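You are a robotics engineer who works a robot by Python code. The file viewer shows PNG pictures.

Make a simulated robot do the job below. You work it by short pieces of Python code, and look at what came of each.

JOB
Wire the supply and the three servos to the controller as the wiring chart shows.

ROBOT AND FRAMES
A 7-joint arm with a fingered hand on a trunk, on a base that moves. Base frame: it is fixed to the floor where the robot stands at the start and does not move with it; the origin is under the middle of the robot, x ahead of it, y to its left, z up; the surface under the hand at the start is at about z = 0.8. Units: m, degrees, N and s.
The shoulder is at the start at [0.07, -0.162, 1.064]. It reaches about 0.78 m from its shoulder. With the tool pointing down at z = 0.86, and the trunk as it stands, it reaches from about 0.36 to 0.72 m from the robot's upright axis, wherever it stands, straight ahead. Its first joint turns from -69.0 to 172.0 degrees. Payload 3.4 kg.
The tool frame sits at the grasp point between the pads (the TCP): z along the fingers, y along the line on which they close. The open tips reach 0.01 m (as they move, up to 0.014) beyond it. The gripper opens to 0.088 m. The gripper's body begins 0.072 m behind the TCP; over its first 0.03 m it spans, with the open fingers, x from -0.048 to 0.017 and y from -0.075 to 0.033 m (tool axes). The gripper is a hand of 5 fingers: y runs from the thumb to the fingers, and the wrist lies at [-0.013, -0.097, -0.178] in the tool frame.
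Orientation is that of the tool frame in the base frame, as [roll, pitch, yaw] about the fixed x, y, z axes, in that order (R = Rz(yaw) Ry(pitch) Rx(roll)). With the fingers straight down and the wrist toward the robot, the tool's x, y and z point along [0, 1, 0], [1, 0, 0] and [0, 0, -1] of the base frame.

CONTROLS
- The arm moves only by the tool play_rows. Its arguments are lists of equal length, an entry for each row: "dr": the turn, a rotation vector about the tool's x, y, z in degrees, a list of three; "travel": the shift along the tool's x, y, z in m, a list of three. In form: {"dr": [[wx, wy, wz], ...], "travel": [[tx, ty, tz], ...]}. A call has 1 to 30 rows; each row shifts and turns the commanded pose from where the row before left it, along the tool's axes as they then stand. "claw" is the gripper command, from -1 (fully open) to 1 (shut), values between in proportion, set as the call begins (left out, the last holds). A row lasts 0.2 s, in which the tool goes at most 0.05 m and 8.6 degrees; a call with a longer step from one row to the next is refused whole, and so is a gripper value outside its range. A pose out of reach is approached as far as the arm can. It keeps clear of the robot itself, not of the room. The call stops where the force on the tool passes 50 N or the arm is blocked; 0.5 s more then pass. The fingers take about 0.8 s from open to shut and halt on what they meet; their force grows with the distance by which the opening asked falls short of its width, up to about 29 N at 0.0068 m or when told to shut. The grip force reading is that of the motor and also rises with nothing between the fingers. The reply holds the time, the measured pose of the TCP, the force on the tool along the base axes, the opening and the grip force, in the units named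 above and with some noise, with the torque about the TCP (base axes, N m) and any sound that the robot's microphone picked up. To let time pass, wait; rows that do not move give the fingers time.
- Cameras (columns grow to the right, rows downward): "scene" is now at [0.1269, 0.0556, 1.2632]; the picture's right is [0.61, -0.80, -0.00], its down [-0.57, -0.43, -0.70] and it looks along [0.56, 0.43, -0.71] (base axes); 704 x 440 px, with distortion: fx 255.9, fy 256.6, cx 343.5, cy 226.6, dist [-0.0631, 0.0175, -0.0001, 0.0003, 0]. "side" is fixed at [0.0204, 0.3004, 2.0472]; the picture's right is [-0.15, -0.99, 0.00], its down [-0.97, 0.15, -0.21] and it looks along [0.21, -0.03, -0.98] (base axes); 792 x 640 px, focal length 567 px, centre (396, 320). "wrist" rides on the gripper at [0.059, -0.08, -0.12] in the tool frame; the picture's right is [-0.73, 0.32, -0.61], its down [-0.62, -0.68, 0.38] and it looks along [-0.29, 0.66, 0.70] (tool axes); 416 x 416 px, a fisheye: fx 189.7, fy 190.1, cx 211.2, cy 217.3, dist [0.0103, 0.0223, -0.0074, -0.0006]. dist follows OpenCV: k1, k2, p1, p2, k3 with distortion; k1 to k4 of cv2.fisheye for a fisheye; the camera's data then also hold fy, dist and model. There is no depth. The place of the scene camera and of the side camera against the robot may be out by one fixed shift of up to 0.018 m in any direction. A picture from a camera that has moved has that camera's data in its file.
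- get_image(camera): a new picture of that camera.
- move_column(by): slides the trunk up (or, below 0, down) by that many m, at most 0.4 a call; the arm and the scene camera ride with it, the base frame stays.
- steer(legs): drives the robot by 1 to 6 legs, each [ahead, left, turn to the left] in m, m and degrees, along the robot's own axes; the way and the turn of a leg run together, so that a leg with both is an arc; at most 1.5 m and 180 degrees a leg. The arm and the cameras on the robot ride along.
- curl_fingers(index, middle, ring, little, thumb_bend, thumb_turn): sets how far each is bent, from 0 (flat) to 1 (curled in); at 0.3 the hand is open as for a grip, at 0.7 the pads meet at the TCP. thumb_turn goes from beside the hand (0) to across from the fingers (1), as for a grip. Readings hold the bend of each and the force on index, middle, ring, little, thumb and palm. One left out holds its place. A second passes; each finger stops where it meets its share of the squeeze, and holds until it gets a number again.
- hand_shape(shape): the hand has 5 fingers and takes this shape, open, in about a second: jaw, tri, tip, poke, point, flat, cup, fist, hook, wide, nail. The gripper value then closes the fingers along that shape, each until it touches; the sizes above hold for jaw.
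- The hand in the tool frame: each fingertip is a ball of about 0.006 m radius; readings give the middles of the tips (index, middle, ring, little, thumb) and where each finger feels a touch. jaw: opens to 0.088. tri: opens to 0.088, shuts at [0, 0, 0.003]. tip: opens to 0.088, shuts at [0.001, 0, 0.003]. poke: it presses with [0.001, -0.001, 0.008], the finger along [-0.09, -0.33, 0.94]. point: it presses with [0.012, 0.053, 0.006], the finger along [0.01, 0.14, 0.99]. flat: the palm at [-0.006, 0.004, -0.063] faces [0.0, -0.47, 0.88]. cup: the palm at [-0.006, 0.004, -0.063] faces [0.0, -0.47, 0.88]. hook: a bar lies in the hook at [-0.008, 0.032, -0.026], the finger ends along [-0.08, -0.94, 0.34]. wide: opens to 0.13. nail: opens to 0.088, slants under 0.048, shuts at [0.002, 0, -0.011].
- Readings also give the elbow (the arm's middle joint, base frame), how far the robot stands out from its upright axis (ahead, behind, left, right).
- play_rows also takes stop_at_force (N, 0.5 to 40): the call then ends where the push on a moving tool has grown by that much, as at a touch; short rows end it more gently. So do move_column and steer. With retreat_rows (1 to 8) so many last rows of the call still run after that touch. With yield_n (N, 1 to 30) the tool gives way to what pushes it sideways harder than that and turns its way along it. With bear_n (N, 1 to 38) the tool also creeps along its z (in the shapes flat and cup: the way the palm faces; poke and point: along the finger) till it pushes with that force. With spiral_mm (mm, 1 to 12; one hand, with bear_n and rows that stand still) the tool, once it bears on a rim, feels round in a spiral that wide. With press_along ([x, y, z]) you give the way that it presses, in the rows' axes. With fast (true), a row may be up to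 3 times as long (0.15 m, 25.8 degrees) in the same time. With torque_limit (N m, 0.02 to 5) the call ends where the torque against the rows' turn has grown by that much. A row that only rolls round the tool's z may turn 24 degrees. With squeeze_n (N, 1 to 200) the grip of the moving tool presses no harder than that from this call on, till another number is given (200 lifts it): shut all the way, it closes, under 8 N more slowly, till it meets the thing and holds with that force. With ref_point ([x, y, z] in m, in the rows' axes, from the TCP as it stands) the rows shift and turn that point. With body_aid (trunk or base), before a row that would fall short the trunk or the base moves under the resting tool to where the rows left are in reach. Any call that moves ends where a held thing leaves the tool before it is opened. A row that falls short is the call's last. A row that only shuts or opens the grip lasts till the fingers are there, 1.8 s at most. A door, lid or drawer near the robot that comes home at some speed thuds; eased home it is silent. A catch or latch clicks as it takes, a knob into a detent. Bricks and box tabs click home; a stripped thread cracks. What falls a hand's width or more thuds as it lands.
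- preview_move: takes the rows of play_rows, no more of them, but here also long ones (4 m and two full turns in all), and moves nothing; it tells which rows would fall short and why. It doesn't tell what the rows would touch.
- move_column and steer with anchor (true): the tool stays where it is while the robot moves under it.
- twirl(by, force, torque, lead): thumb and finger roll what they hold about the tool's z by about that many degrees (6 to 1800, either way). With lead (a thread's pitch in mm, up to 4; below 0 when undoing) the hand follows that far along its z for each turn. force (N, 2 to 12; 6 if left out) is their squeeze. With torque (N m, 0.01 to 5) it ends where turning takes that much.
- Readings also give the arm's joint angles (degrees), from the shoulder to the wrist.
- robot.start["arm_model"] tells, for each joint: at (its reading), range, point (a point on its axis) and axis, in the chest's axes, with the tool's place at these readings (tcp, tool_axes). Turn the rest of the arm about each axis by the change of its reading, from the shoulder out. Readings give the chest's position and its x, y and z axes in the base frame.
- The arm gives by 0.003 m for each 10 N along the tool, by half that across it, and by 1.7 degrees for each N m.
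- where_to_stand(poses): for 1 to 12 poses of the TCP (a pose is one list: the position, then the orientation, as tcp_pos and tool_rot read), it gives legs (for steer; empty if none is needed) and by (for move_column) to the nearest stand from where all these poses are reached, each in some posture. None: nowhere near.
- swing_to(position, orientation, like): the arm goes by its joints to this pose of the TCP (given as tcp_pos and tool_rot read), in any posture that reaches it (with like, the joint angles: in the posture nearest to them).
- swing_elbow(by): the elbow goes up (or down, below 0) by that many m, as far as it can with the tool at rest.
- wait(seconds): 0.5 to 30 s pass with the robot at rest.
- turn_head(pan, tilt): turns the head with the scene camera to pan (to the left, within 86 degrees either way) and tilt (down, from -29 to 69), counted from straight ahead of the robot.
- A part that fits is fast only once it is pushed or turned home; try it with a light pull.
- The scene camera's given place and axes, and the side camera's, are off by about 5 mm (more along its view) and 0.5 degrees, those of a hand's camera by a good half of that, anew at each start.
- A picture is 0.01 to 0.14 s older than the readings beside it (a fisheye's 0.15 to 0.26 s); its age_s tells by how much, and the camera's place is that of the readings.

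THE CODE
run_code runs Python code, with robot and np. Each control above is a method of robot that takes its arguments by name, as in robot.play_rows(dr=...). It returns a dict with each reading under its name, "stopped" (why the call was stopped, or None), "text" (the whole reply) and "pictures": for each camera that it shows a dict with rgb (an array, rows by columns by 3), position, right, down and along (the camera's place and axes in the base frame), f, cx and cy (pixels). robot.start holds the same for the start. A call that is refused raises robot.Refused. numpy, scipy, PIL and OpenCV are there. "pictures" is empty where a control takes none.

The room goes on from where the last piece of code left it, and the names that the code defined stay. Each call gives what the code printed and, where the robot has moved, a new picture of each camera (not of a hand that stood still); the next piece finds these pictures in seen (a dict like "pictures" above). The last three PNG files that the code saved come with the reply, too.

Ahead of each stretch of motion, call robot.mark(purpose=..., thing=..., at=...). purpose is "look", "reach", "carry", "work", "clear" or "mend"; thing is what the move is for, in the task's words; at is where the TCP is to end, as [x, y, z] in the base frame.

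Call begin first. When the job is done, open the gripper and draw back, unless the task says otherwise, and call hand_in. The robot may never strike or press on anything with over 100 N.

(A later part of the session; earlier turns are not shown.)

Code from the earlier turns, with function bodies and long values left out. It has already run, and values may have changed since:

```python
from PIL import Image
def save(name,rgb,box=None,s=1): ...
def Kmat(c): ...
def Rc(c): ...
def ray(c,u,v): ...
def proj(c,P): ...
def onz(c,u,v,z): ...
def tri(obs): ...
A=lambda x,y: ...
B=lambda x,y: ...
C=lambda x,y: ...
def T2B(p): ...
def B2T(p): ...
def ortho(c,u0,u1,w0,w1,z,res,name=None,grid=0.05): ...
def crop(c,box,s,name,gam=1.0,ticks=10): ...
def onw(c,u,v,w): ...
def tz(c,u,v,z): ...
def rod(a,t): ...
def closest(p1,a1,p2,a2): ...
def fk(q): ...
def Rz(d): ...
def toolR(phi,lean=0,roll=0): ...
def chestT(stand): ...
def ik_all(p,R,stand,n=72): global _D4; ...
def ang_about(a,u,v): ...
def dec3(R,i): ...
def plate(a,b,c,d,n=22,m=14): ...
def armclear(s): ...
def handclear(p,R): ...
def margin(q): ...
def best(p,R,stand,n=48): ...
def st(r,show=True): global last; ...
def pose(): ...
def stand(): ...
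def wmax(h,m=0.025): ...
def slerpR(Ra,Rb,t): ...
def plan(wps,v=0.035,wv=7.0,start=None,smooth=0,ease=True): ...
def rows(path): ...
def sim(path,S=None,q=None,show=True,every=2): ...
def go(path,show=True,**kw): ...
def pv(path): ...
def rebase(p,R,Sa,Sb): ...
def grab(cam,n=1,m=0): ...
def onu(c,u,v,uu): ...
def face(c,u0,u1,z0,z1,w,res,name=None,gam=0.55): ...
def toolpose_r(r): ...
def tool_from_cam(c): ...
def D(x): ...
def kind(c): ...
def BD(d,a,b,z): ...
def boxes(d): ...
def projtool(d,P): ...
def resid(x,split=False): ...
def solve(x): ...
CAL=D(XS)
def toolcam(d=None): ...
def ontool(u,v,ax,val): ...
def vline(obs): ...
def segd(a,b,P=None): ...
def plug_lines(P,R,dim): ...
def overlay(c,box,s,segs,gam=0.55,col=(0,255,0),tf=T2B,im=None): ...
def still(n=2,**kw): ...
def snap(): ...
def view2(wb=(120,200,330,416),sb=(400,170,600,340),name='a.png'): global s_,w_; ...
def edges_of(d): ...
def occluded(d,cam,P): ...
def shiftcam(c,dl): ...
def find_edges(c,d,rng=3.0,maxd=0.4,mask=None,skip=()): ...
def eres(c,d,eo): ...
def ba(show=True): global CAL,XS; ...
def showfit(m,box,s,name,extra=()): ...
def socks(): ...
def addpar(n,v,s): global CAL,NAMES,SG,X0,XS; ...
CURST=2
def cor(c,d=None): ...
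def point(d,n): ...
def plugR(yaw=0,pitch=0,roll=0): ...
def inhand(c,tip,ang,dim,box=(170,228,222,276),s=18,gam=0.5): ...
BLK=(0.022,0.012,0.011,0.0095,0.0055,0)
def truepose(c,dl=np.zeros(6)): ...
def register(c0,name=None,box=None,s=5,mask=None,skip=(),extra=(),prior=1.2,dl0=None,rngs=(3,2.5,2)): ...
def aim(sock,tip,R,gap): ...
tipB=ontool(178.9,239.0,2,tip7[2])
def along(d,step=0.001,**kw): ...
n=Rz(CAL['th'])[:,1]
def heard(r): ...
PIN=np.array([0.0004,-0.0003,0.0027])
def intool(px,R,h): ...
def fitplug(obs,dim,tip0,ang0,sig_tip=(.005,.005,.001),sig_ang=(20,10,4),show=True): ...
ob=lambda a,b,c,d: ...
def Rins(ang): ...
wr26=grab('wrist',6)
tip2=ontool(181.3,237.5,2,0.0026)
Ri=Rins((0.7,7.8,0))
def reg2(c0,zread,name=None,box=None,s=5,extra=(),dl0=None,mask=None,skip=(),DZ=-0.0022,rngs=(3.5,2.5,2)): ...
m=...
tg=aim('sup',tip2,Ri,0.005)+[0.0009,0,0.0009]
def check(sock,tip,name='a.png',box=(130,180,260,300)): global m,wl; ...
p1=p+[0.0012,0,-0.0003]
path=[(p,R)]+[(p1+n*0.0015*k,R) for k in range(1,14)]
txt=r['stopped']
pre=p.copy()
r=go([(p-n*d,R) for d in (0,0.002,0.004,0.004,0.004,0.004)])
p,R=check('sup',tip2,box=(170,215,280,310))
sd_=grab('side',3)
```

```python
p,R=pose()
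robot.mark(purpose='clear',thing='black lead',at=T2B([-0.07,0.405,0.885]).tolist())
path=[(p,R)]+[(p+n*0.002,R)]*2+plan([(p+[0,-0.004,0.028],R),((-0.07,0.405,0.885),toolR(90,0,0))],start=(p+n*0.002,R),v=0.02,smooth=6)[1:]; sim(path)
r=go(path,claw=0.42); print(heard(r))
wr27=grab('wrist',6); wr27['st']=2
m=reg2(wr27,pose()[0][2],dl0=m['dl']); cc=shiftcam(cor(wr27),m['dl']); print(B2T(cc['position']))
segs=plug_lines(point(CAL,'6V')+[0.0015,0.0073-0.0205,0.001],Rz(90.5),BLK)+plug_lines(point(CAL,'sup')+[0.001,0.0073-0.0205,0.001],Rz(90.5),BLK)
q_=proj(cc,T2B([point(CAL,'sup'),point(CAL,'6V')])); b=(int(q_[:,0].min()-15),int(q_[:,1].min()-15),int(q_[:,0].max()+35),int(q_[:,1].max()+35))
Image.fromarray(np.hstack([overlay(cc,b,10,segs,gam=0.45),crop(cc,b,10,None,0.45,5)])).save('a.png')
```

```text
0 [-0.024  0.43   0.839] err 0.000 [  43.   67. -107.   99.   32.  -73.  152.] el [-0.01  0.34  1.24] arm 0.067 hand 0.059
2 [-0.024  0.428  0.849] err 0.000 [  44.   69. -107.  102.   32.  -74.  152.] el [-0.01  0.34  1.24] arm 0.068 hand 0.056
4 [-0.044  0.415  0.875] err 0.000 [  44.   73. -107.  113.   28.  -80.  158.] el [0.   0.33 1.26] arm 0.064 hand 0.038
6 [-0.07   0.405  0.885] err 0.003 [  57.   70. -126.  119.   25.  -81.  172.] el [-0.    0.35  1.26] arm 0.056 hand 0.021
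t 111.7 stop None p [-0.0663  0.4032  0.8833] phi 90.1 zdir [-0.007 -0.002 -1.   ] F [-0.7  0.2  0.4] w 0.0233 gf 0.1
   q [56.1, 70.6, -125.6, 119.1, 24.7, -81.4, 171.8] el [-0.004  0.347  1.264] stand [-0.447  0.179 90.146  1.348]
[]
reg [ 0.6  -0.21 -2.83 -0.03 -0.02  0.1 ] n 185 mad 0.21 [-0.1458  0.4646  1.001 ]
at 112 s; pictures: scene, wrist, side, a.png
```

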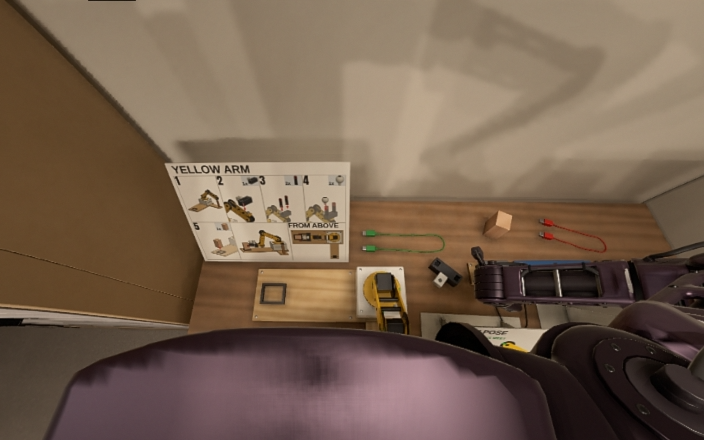

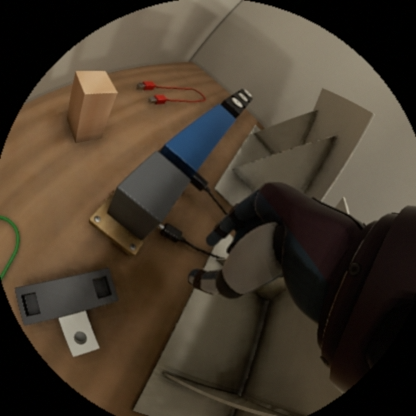

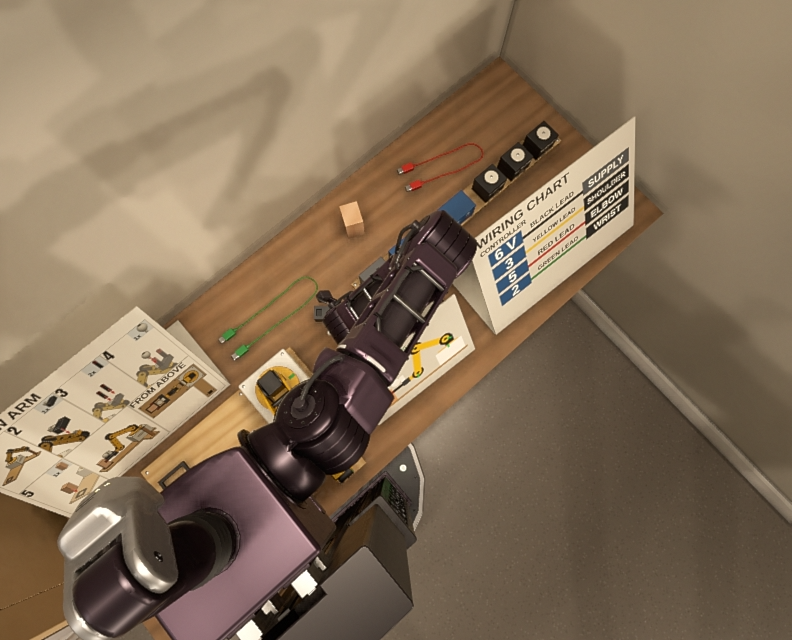

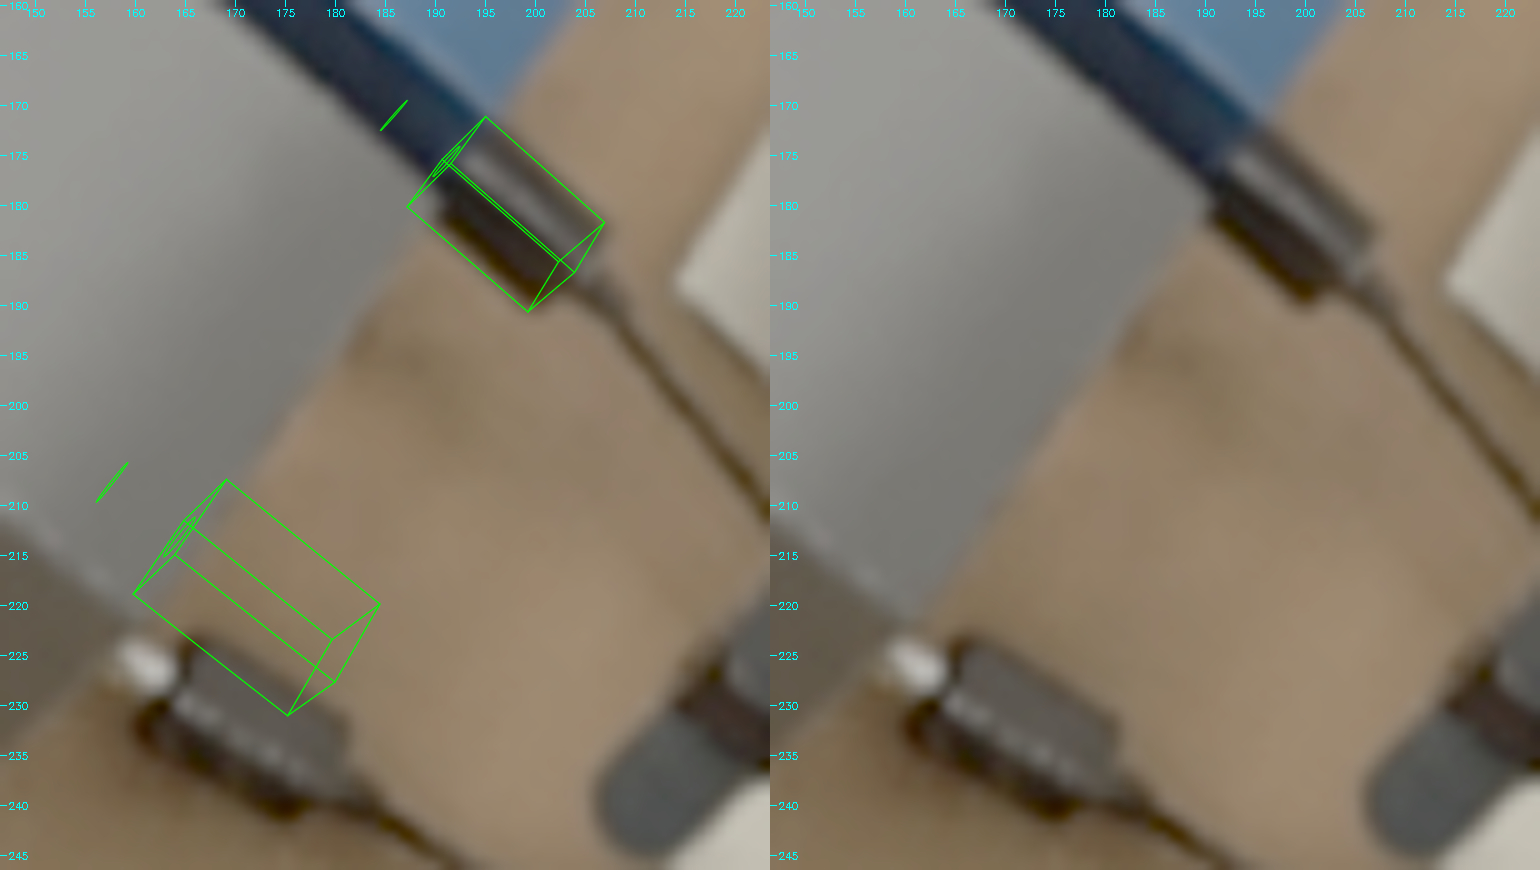

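```python
ZT=0.8003-0.0022   # table in the registered frame
im=ortho(cc,-0.06,0.0,0.39,0.46,ZT+0.011,0.0001,None,0.01); Image.fromarray((255*(im/255.)**0.5).astype(np.uint8)).save('a.png')
t_=tz(cc,158.6,224.3,ZT+0.0055); a_=tz(cc,166,222.6,ZT+0.011); b_=tz(cc,181.5,232,ZT+0.011); print(t_,a_,b_,np.degrees(np.arctan2(*(a_-b_)[1::-1])))
phi=np.degrees(np.arctan2(*(a_-b_)[1::-1])); Pc=(a_+b_)/2+Rz(phi)[:,1]*0.0055; Pc[2]=ZT+0.0055; print(Pc)
Image.fromarray(overlay(cc,(150,212,195,252),18,plug_lines(Pc,Rz(phi),BLK),gam=0.45)).save('b.png')
```

```text
[-0.0256  0.4404  0.8036] [-0.0205  0.4348  0.8091] [-0.0171  0.4121  0.8091] 98.50289486800035
[-0.0243  0.4226  0.8036]
at 112 s; pictures: a.png, b.png
```

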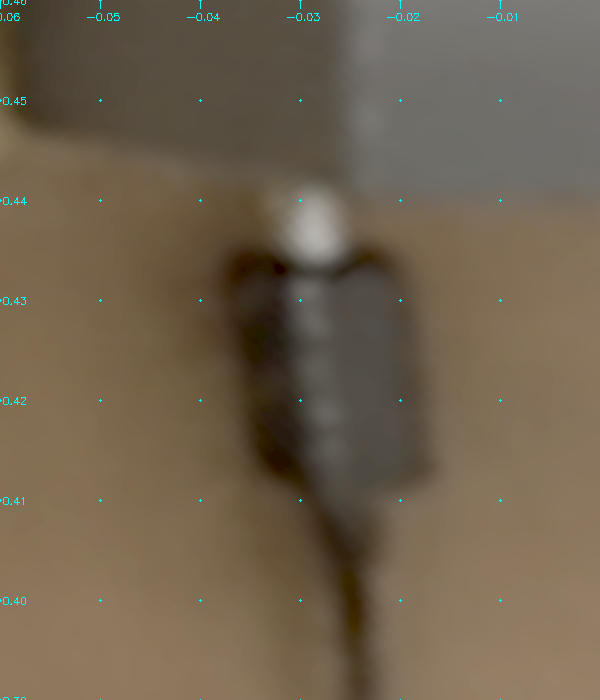

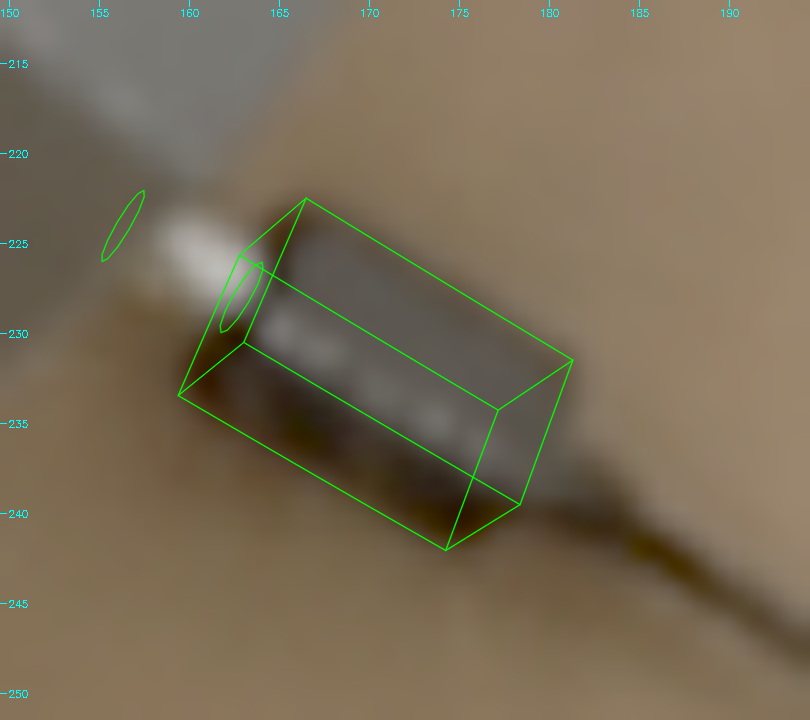

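```python
robot.mark(purpose='mend',thing='black lead, second plug',at=T2B([-0.024,0.42,0.81]).tolist())
p,R=truepose(wr27,m['dl']); Rg=toolR(97,0,0); dirn=Rz(phi)[:,0]
def grasp_target(Pc,dirn,Rg,back):
    g=Pc-back*dirn; g[2]=ZT+0.007; return g-Rg@PIN
tg=grasp_target(Pc,dirn,Rg,0.003); print(tg,handclear(tg,Rg))
path=plan([(tg+[-0.005,-0.003,0.05],Rg),(tg+[0,0,0.016],Rg)],start=(p+[-0.002,0,0.001],R),v=0.018,smooth=6); sim(path)
r=go(path)
wr28=grab('wrist',5); wr28['st']=2
m=reg2(wr28,pose()[0][2],dl0=m['dl']); cc=shiftcam(cor(wr28),m['dl']); p,R=truepose(wr28,m['dl']); print(tg-p)
Image.fromarray(overlay(cc,(160,225,225,290),14,plug_lines(Pc,Rz(phi),BLK),gam=0.4)).save('b.png')
```

```text
[-0.0235  0.4193  0.8078] 0.017412436855378195
0 [-0.064  0.406  0.879] err 0.000 [  56.   70. -126.  117.   24.  -79.  171.] el [-0.    0.34  1.26] arm 0.050 hand 0.019
2 [-0.036  0.414  0.862] err 0.000 [  55.   71. -127.  110.   20.  -72.  167.] el [-0.    0.34  1.26] arm 0.038 hand 0.021
4 [-0.025  0.419  0.832] err 0.000 [  52.   66. -128.  102.   19.  -67.  168.] el [-0.01  0.35  1.25] arm 0.023 hand 0.021
5 [-0.023  0.419  0.824] err 0.000 [  51.   65. -128.  100.   19.  -65.  169.] el [-0.02  0.36  1.24] arm 0.020 hand 0.020
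t 113.2 stop None p [-0.022   0.4181  0.8249] phi 96.9 zdir [ 0.009  0.001 -1.   ] F [ 0.9 -0.7 -1.4] w 0.0234 gf 0.1
   q [42.0, 67.6, -115.3, 100.5, 17.6, -68.2, 164.4] el [-0.01   0.335  1.234] stand [-0.445  0.178 90.146  1.349]
reg [ 1.5  -0.09 -2.69  0.03 -0.28  0.01] n 187 mad 0.31 [-0.0009  0.0002 -0.0158]
at 113 s; pictures: scene, wrist, side, b.png
```

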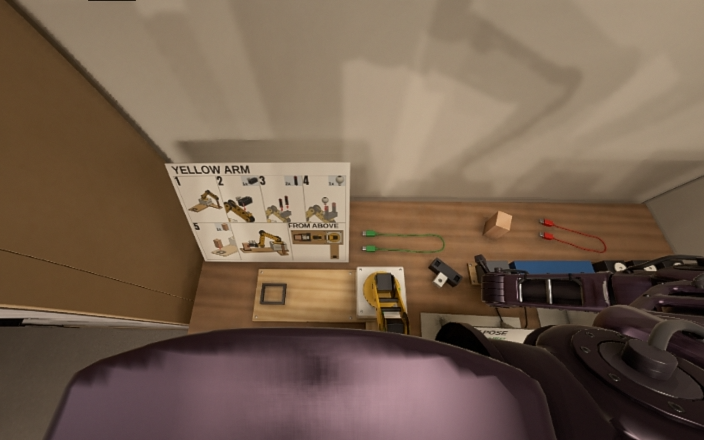

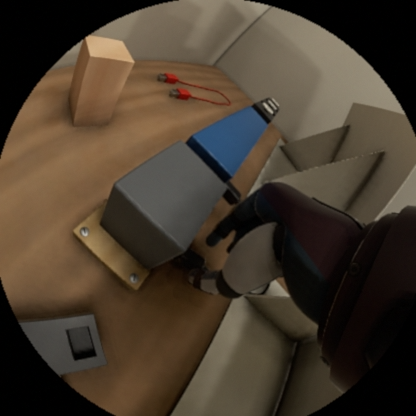

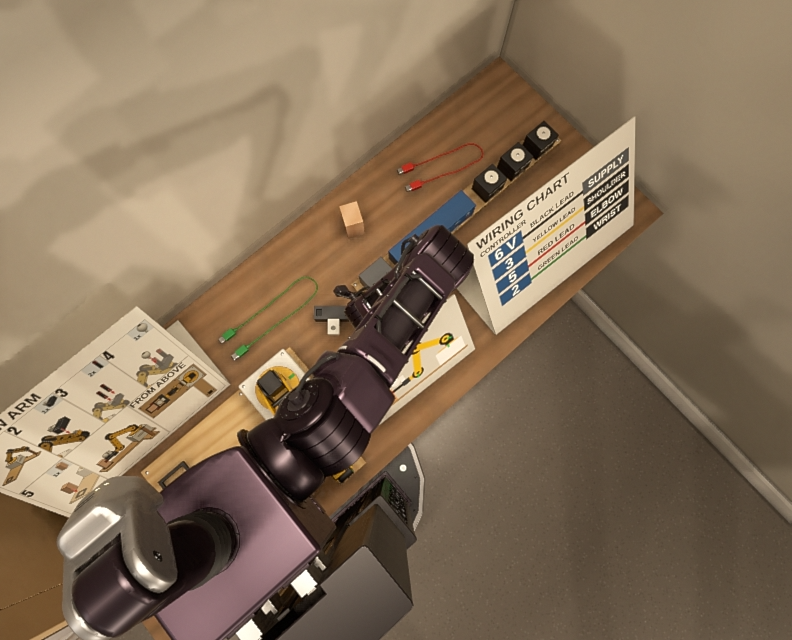

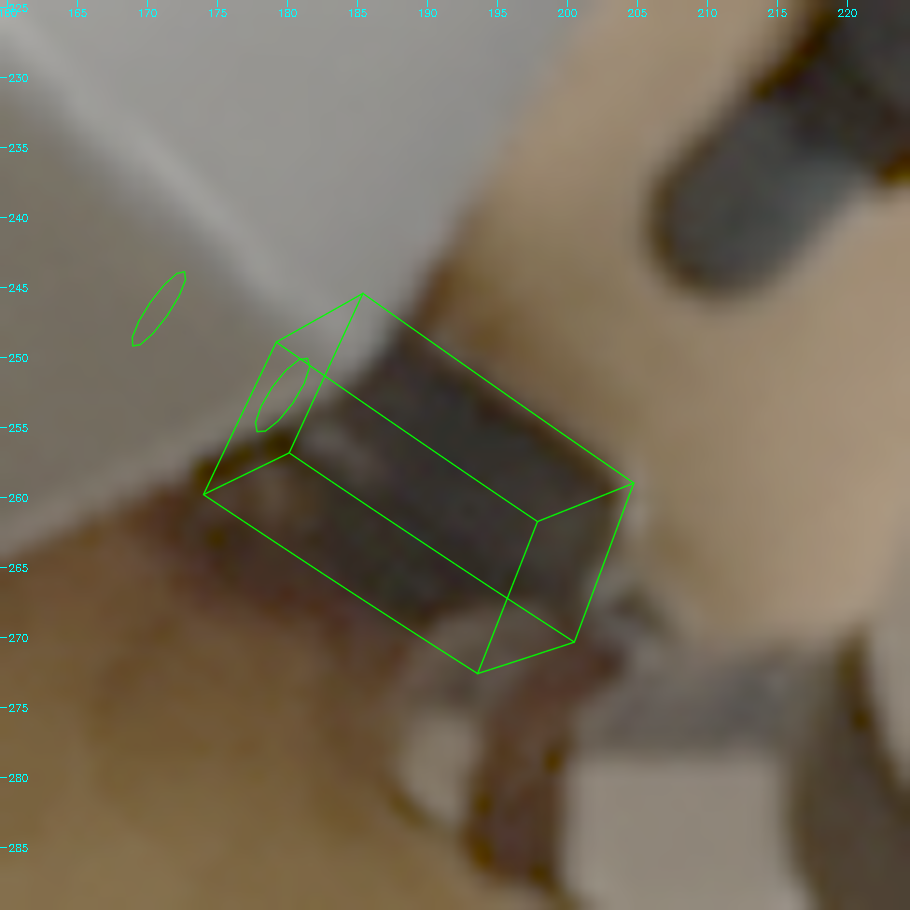

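```python
def quiet(r):
    s=r['stopped']; r2=dict(r); r2['stopped']=(s or '')[:40]; st(r2); global last; last=r
def go(path,**kw):
    dr,tr=rows(path)
    for i in range(0,len(dr),30):
        r=robot.play_rows(dr=dr[i:i+30],travel=tr[i:i+30],**kw); quiet(r)
        if heard(r): print('   ',heard(r))
        if r['stopped']: break
    return r
def tips(): print('   tips',last['fingertips'][0],last['fingertips'][4],'touch',last.get('touch'),last['finger forces'])
tg2=tg+[-0.0006,0,0]
r=go(plan([(tg2+[0,0,0.006],Rg),(tg2-[0,0,0.003],Rg)],start=(p,R),v=0.004,ease=False),stop_at_force=2); tips()
zg=pose()[0][2]
r=still(1,claw=1,squeeze_n=12); tips()
wr29=grab('wrist',3); wr29['st']=2; print(truepose(wr29)[0])
p,R=pose(); Ri=toolR(90.5,0,0)
path=plan([(p+[0,-0.008,0.01],R),(p+[-0.002,-0.012,0.0265],Ri)],v=0.005,smooth=8); path+=[path[-1]]*10
r=go(path,squeeze_n=24); tips()
wr30=grab('wrist',6); wr30['st']=2
Image.fromarray(np.hstack([crop(wr29,(168,222,222,274),16,None,0.35,5),inhand(wr30,tipB,(0,0,0),BLK,box=(168,222,222,274),gam=0.4,s=16)])).save('b.png')
```

```text
t 114.9 stop stopped in row 5: the force on the tool  p [-0.0231  0.4166  0.8107] phi 96.9 zdir [-0.     0.002 -1.   ] F [ 0.3  0.1 -0.8] w 0.0235 gf 0.0
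   q [40.8, 65.6, -115.4, 97.5, 17.5, -66.4, 165.4] el [-0.016  0.339  1.226] stand [-0.447  0.178 90.146  1.347]
   tips [0.0003, 0.0181, 0.0038] [-0.0002, -0.0191, 0.0027] touch None [0.0, 0.1, 0.0, 0.0, 0.0, 0.0]
t 116.5 stop None p [-0.0233  0.4166  0.8107] phi 96.9 zdir [ 0.  0. -1.] F [0.7 0.7 0. ] w 0.0087 gf 12.1
   q [40.8, 65.6, -115.4, 97.5, 17.5, -66.3, 165.4] el [-0.016  0.339  1.226] stand [-0.447  0.178 90.146  1.347]
   tips [0.0006, 0.008, 0.0031] [-0.0001, -0.0131, 0.0022] touch [[0.0013, 0.0052, 0.0022], None, None, None, [-0.0005, -0.009, 0.0021]] [12.0, 0.1, 0.0, 0.1, 12.0, 0.0]
[-0.0273  0.4192  0.81  ]
t 120.0 stop  p [-0.0242  0.4047  0.837 ] phi 90.6 zdir [-0.005  0.002 -1.   ] F [ 0.1 -0.2 -1.2] w 0.0055 gf 23.8
   q [41.7, 70.0, -113.5, 104.3, 21.1, -70.6, 166.9] el [-0.007  0.328  1.24 ] stand [-0.447  0.178 90.146  1.347]
   tips [0.0007, 0.0082, 0.0042] [-0.0002, -0.0122, 0.002] touch [[0.0006, 0.0059, 0.003], None, None, None, [0.0015, -0.0079, 0.0018]] [23.8, 0.0, 0.0, 0.0, 23.8, 0.0]
at 120 s; pictures: scene, wrist, side, b.png
```

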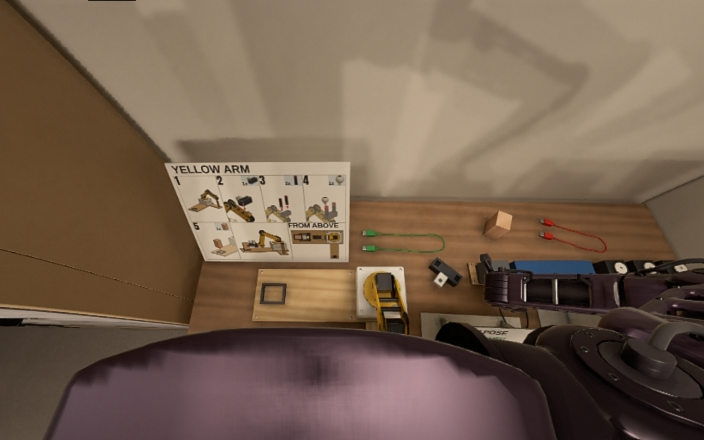

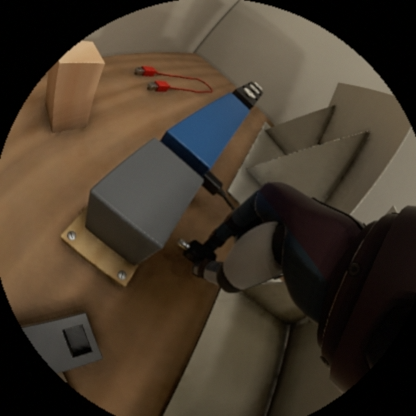

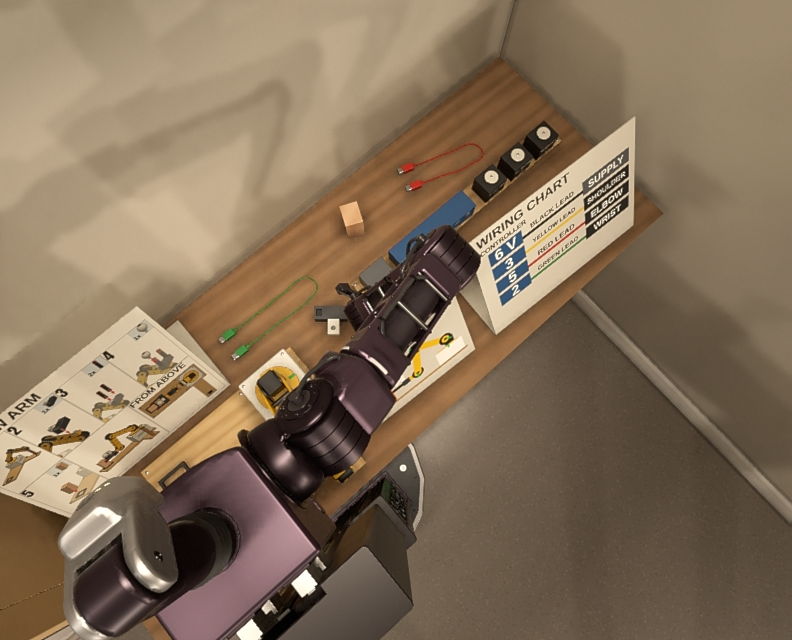

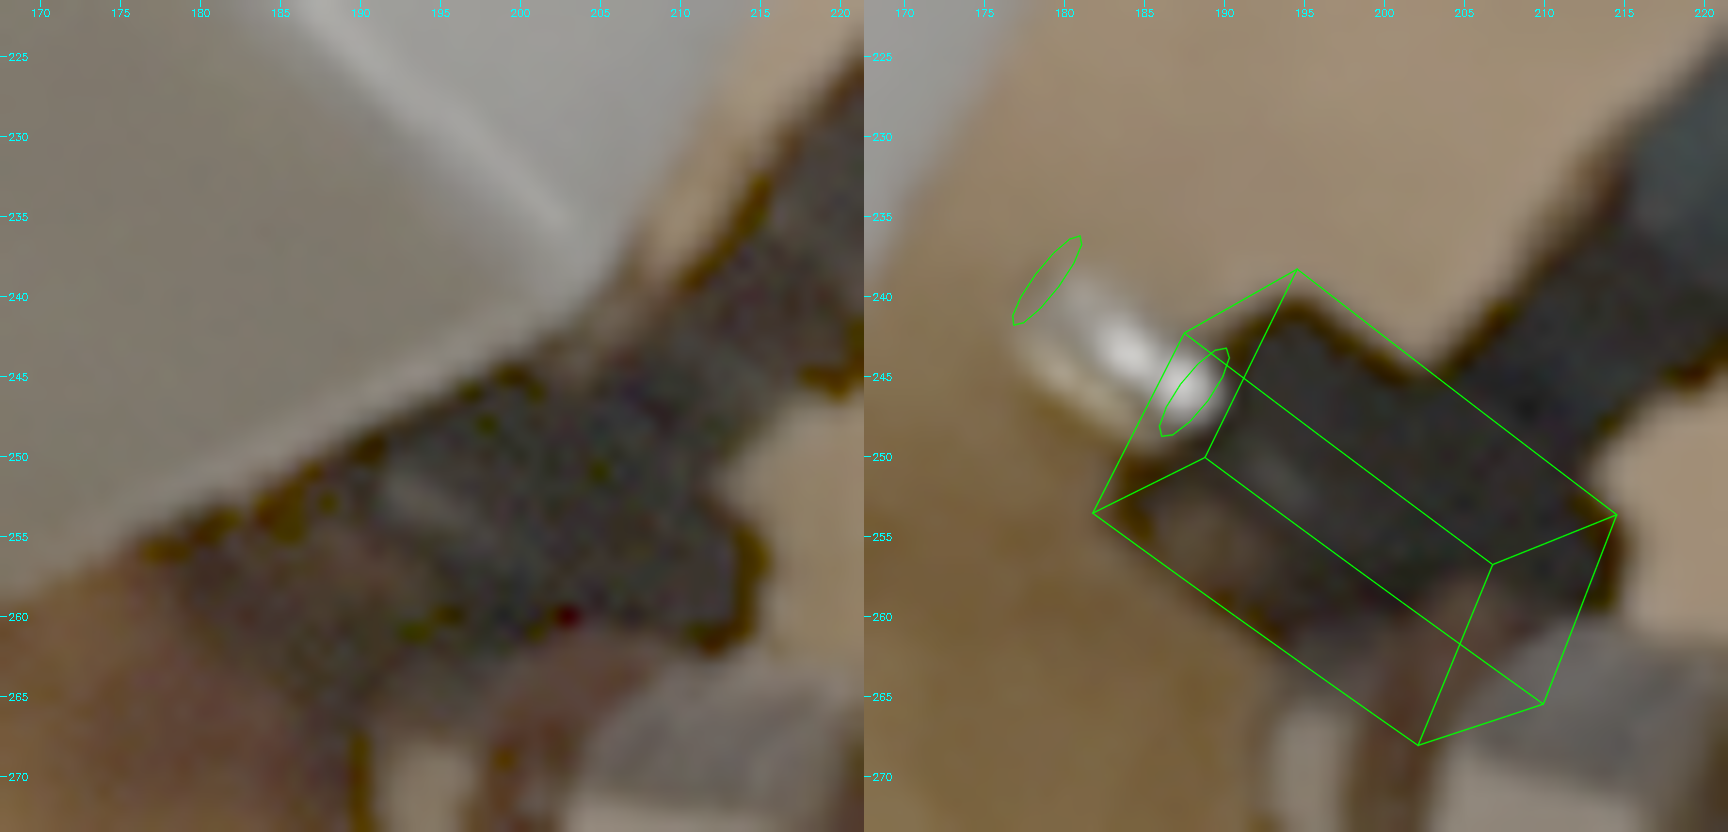

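```python
m=reg2(wr30,pose()[0][2],dl0=m['dl']); p,R=truepose(wr30,m['dl'])
tip3=ontool(179.6,241.2,2,0.0036); print(tip3)
Ri=Rins((-1,0,0)); tg=aim('sup',tip3,Ri,0.004)+[0.0010,0,0.0008]; print(tg-p)
robot.mark(purpose='work',thing='black lead into the supply',at=T2B(tg+n*0.012).tolist())
path=plan([(tg,Ri)],start=(p,R),v=0.005,wv=3)+[(tg+n*0.0015*k,Ri) for k in range(1,8)]
r=go(path,stop_at_force=3); tips()
p,R=check('sup',tip3)
```

```text
reg [ 0.24  0.62 -2.09  0.01  0.06  0.02] n 195 mad 0.22 [ 0.0244 -0.0026  0.0036]
[ 0.0023  0.0125 -0.0005]
t 122.5 stop stopped in row 10: the force on the tool p [-0.0228  0.4228  0.835 ] phi 89.4 zdir [ 0.     0.002 -1.   ] F [-1.3 -0.8  0.8] w 0.0054 gf 23.9
   q [42.8, 68.7, -111.9, 101.9, 24.2, -70.6, 164.7] el [-0.007  0.331  1.242] stand [-0.445  0.179 90.154  1.348]
   tips [0.0007, 0.0082, 0.0042] [-0.0002, -0.0122, 0.002] touch [[0.0006, 0.0055, 0.0027], None, None, None, [0.0003, -0.0078, 0.0017]] [23.9, 0.1, 0.1, 0.1, 24.6, 0.0]
reg [ 0.82  0.08 -3.25  0.06 -0.16 -0.01] n 195 mad 0.32 tip-socket [1.  0.4 0.7]
at 122 s; pictures: scene, wrist, side, a.png
```

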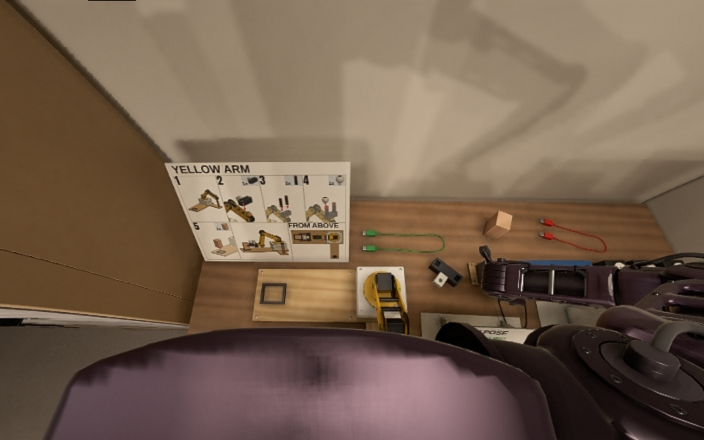

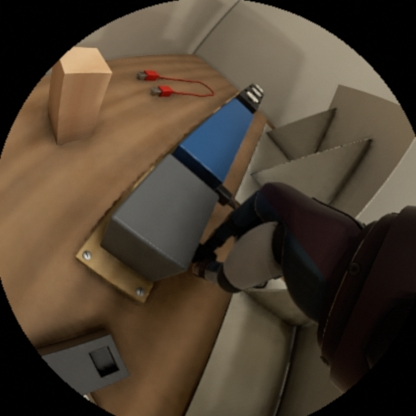

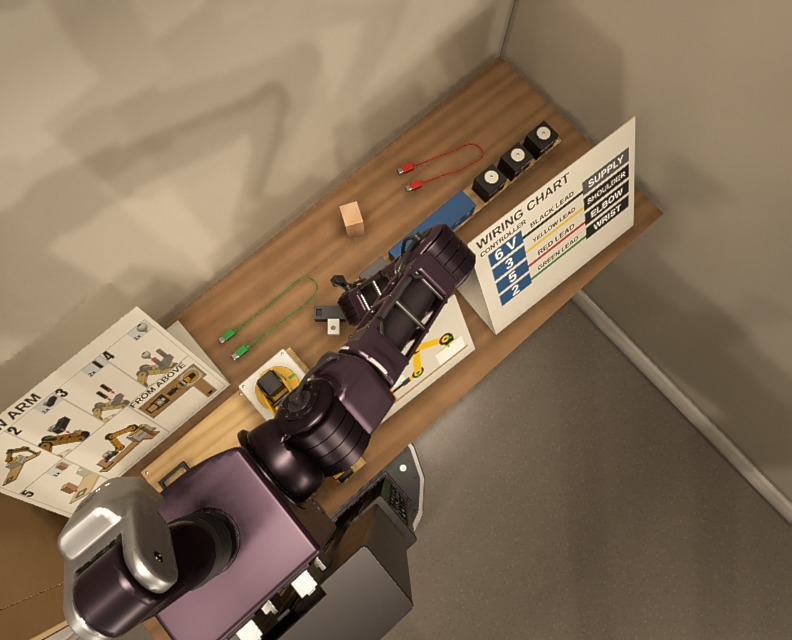

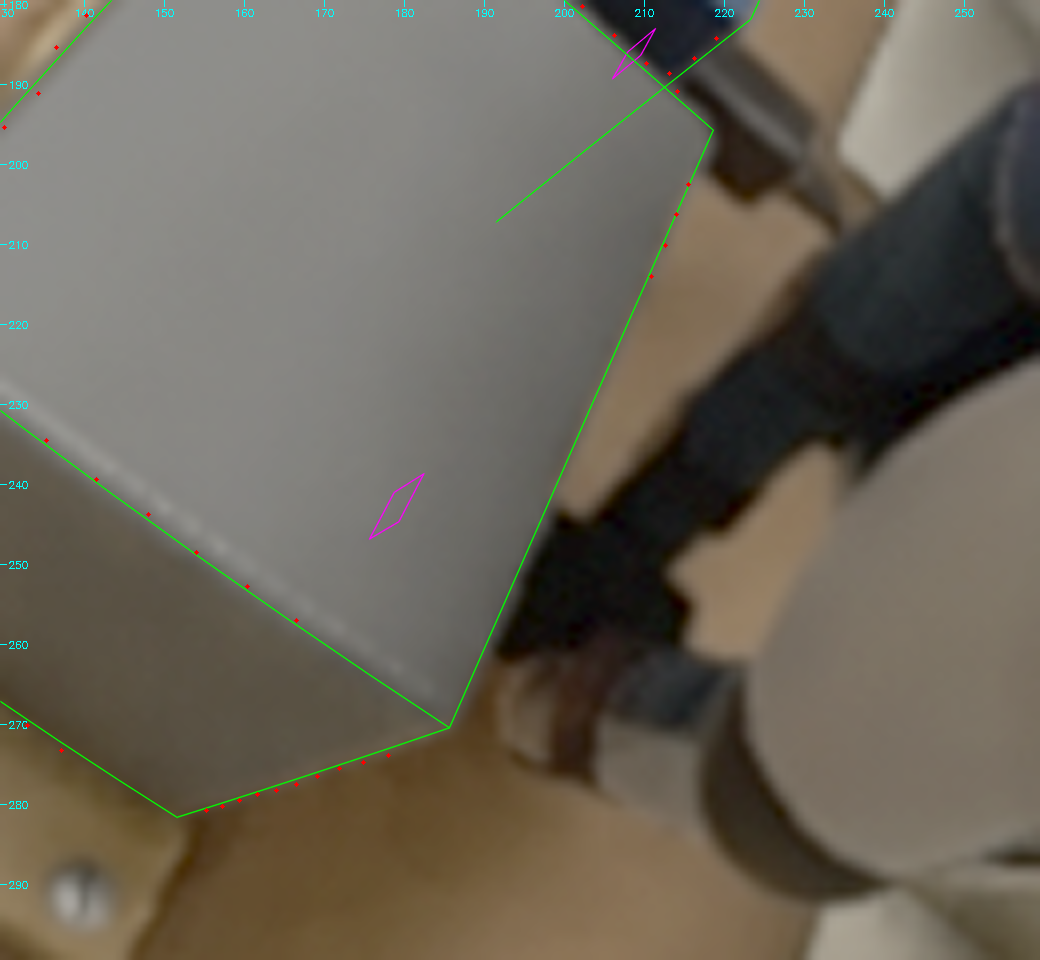

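```python
def bear(f=14,sp=3,**kw):
    pre=pose()[0]; pa=(pose()[1].T@n).round(4).tolist()
    if sp: kw['spiral_mm']=sp
    r=robot.play_rows(dr=[[0,0,0]]*kw.get('k',5),travel=[[0,0,0]]*kw.pop('k',5),bear_n=f,press_along=pa,**kw); quiet(r)
    print('   ',r['stopped'],heard(r),[l for l in r['text'].split('\n') if 'went' in l or 'mean' in l],((pose()[0]-pre)*1000).round(1),r['wrist_torque']); tips(); return r
r=bear(14,3,squeeze_n=29)
p,R=check('sup',tip3)
```

```text
t 136.4 stop stopped in row 5: it sank and bears agai p [-0.0246  0.4303  0.837 ] phi 89.3 zdir [ 0.001 -0.037 -0.999] F [-0.8 -5.4  0.9] w 0.0054 gf 28.7
   q [42.4, 67.7, -108.7, 100.7, 27.7, -72.4, 160.1] el [-0.011  0.34   1.236] stand [-0.446  0.177 90.166  1.348]
    stopped in row 5: it sank and bears again, or is held from two sides; the commanded pose is now the measured one ['heard: snap'] ['mean force: [-6.7, -2.26, 0.41]', 'the tool went since the first touch: [0.0044, 0.006, 0.0009]'] [-1.8  7.5  2. ] [0.01, 0.01, 0.01]
   tips [0.0006, 0.0089, 0.0037] [-0.0002, -0.0095, 0.0023] touch [[-0.0001, 0.0073, 0.0028], None, None, None, [-0.0003, -0.0066, 0.0022]] [25.3, 0.0, 0.1, 0.0, 25.6, 0.1]
reg [ 0.76 -1.22 -2.15  0.07 -0.15 -0.11] n 158 mad 0.27 tip-socket [-2.1  7.3  0.6]
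at 136 s; pictures: scene, wrist, side, a.png
```

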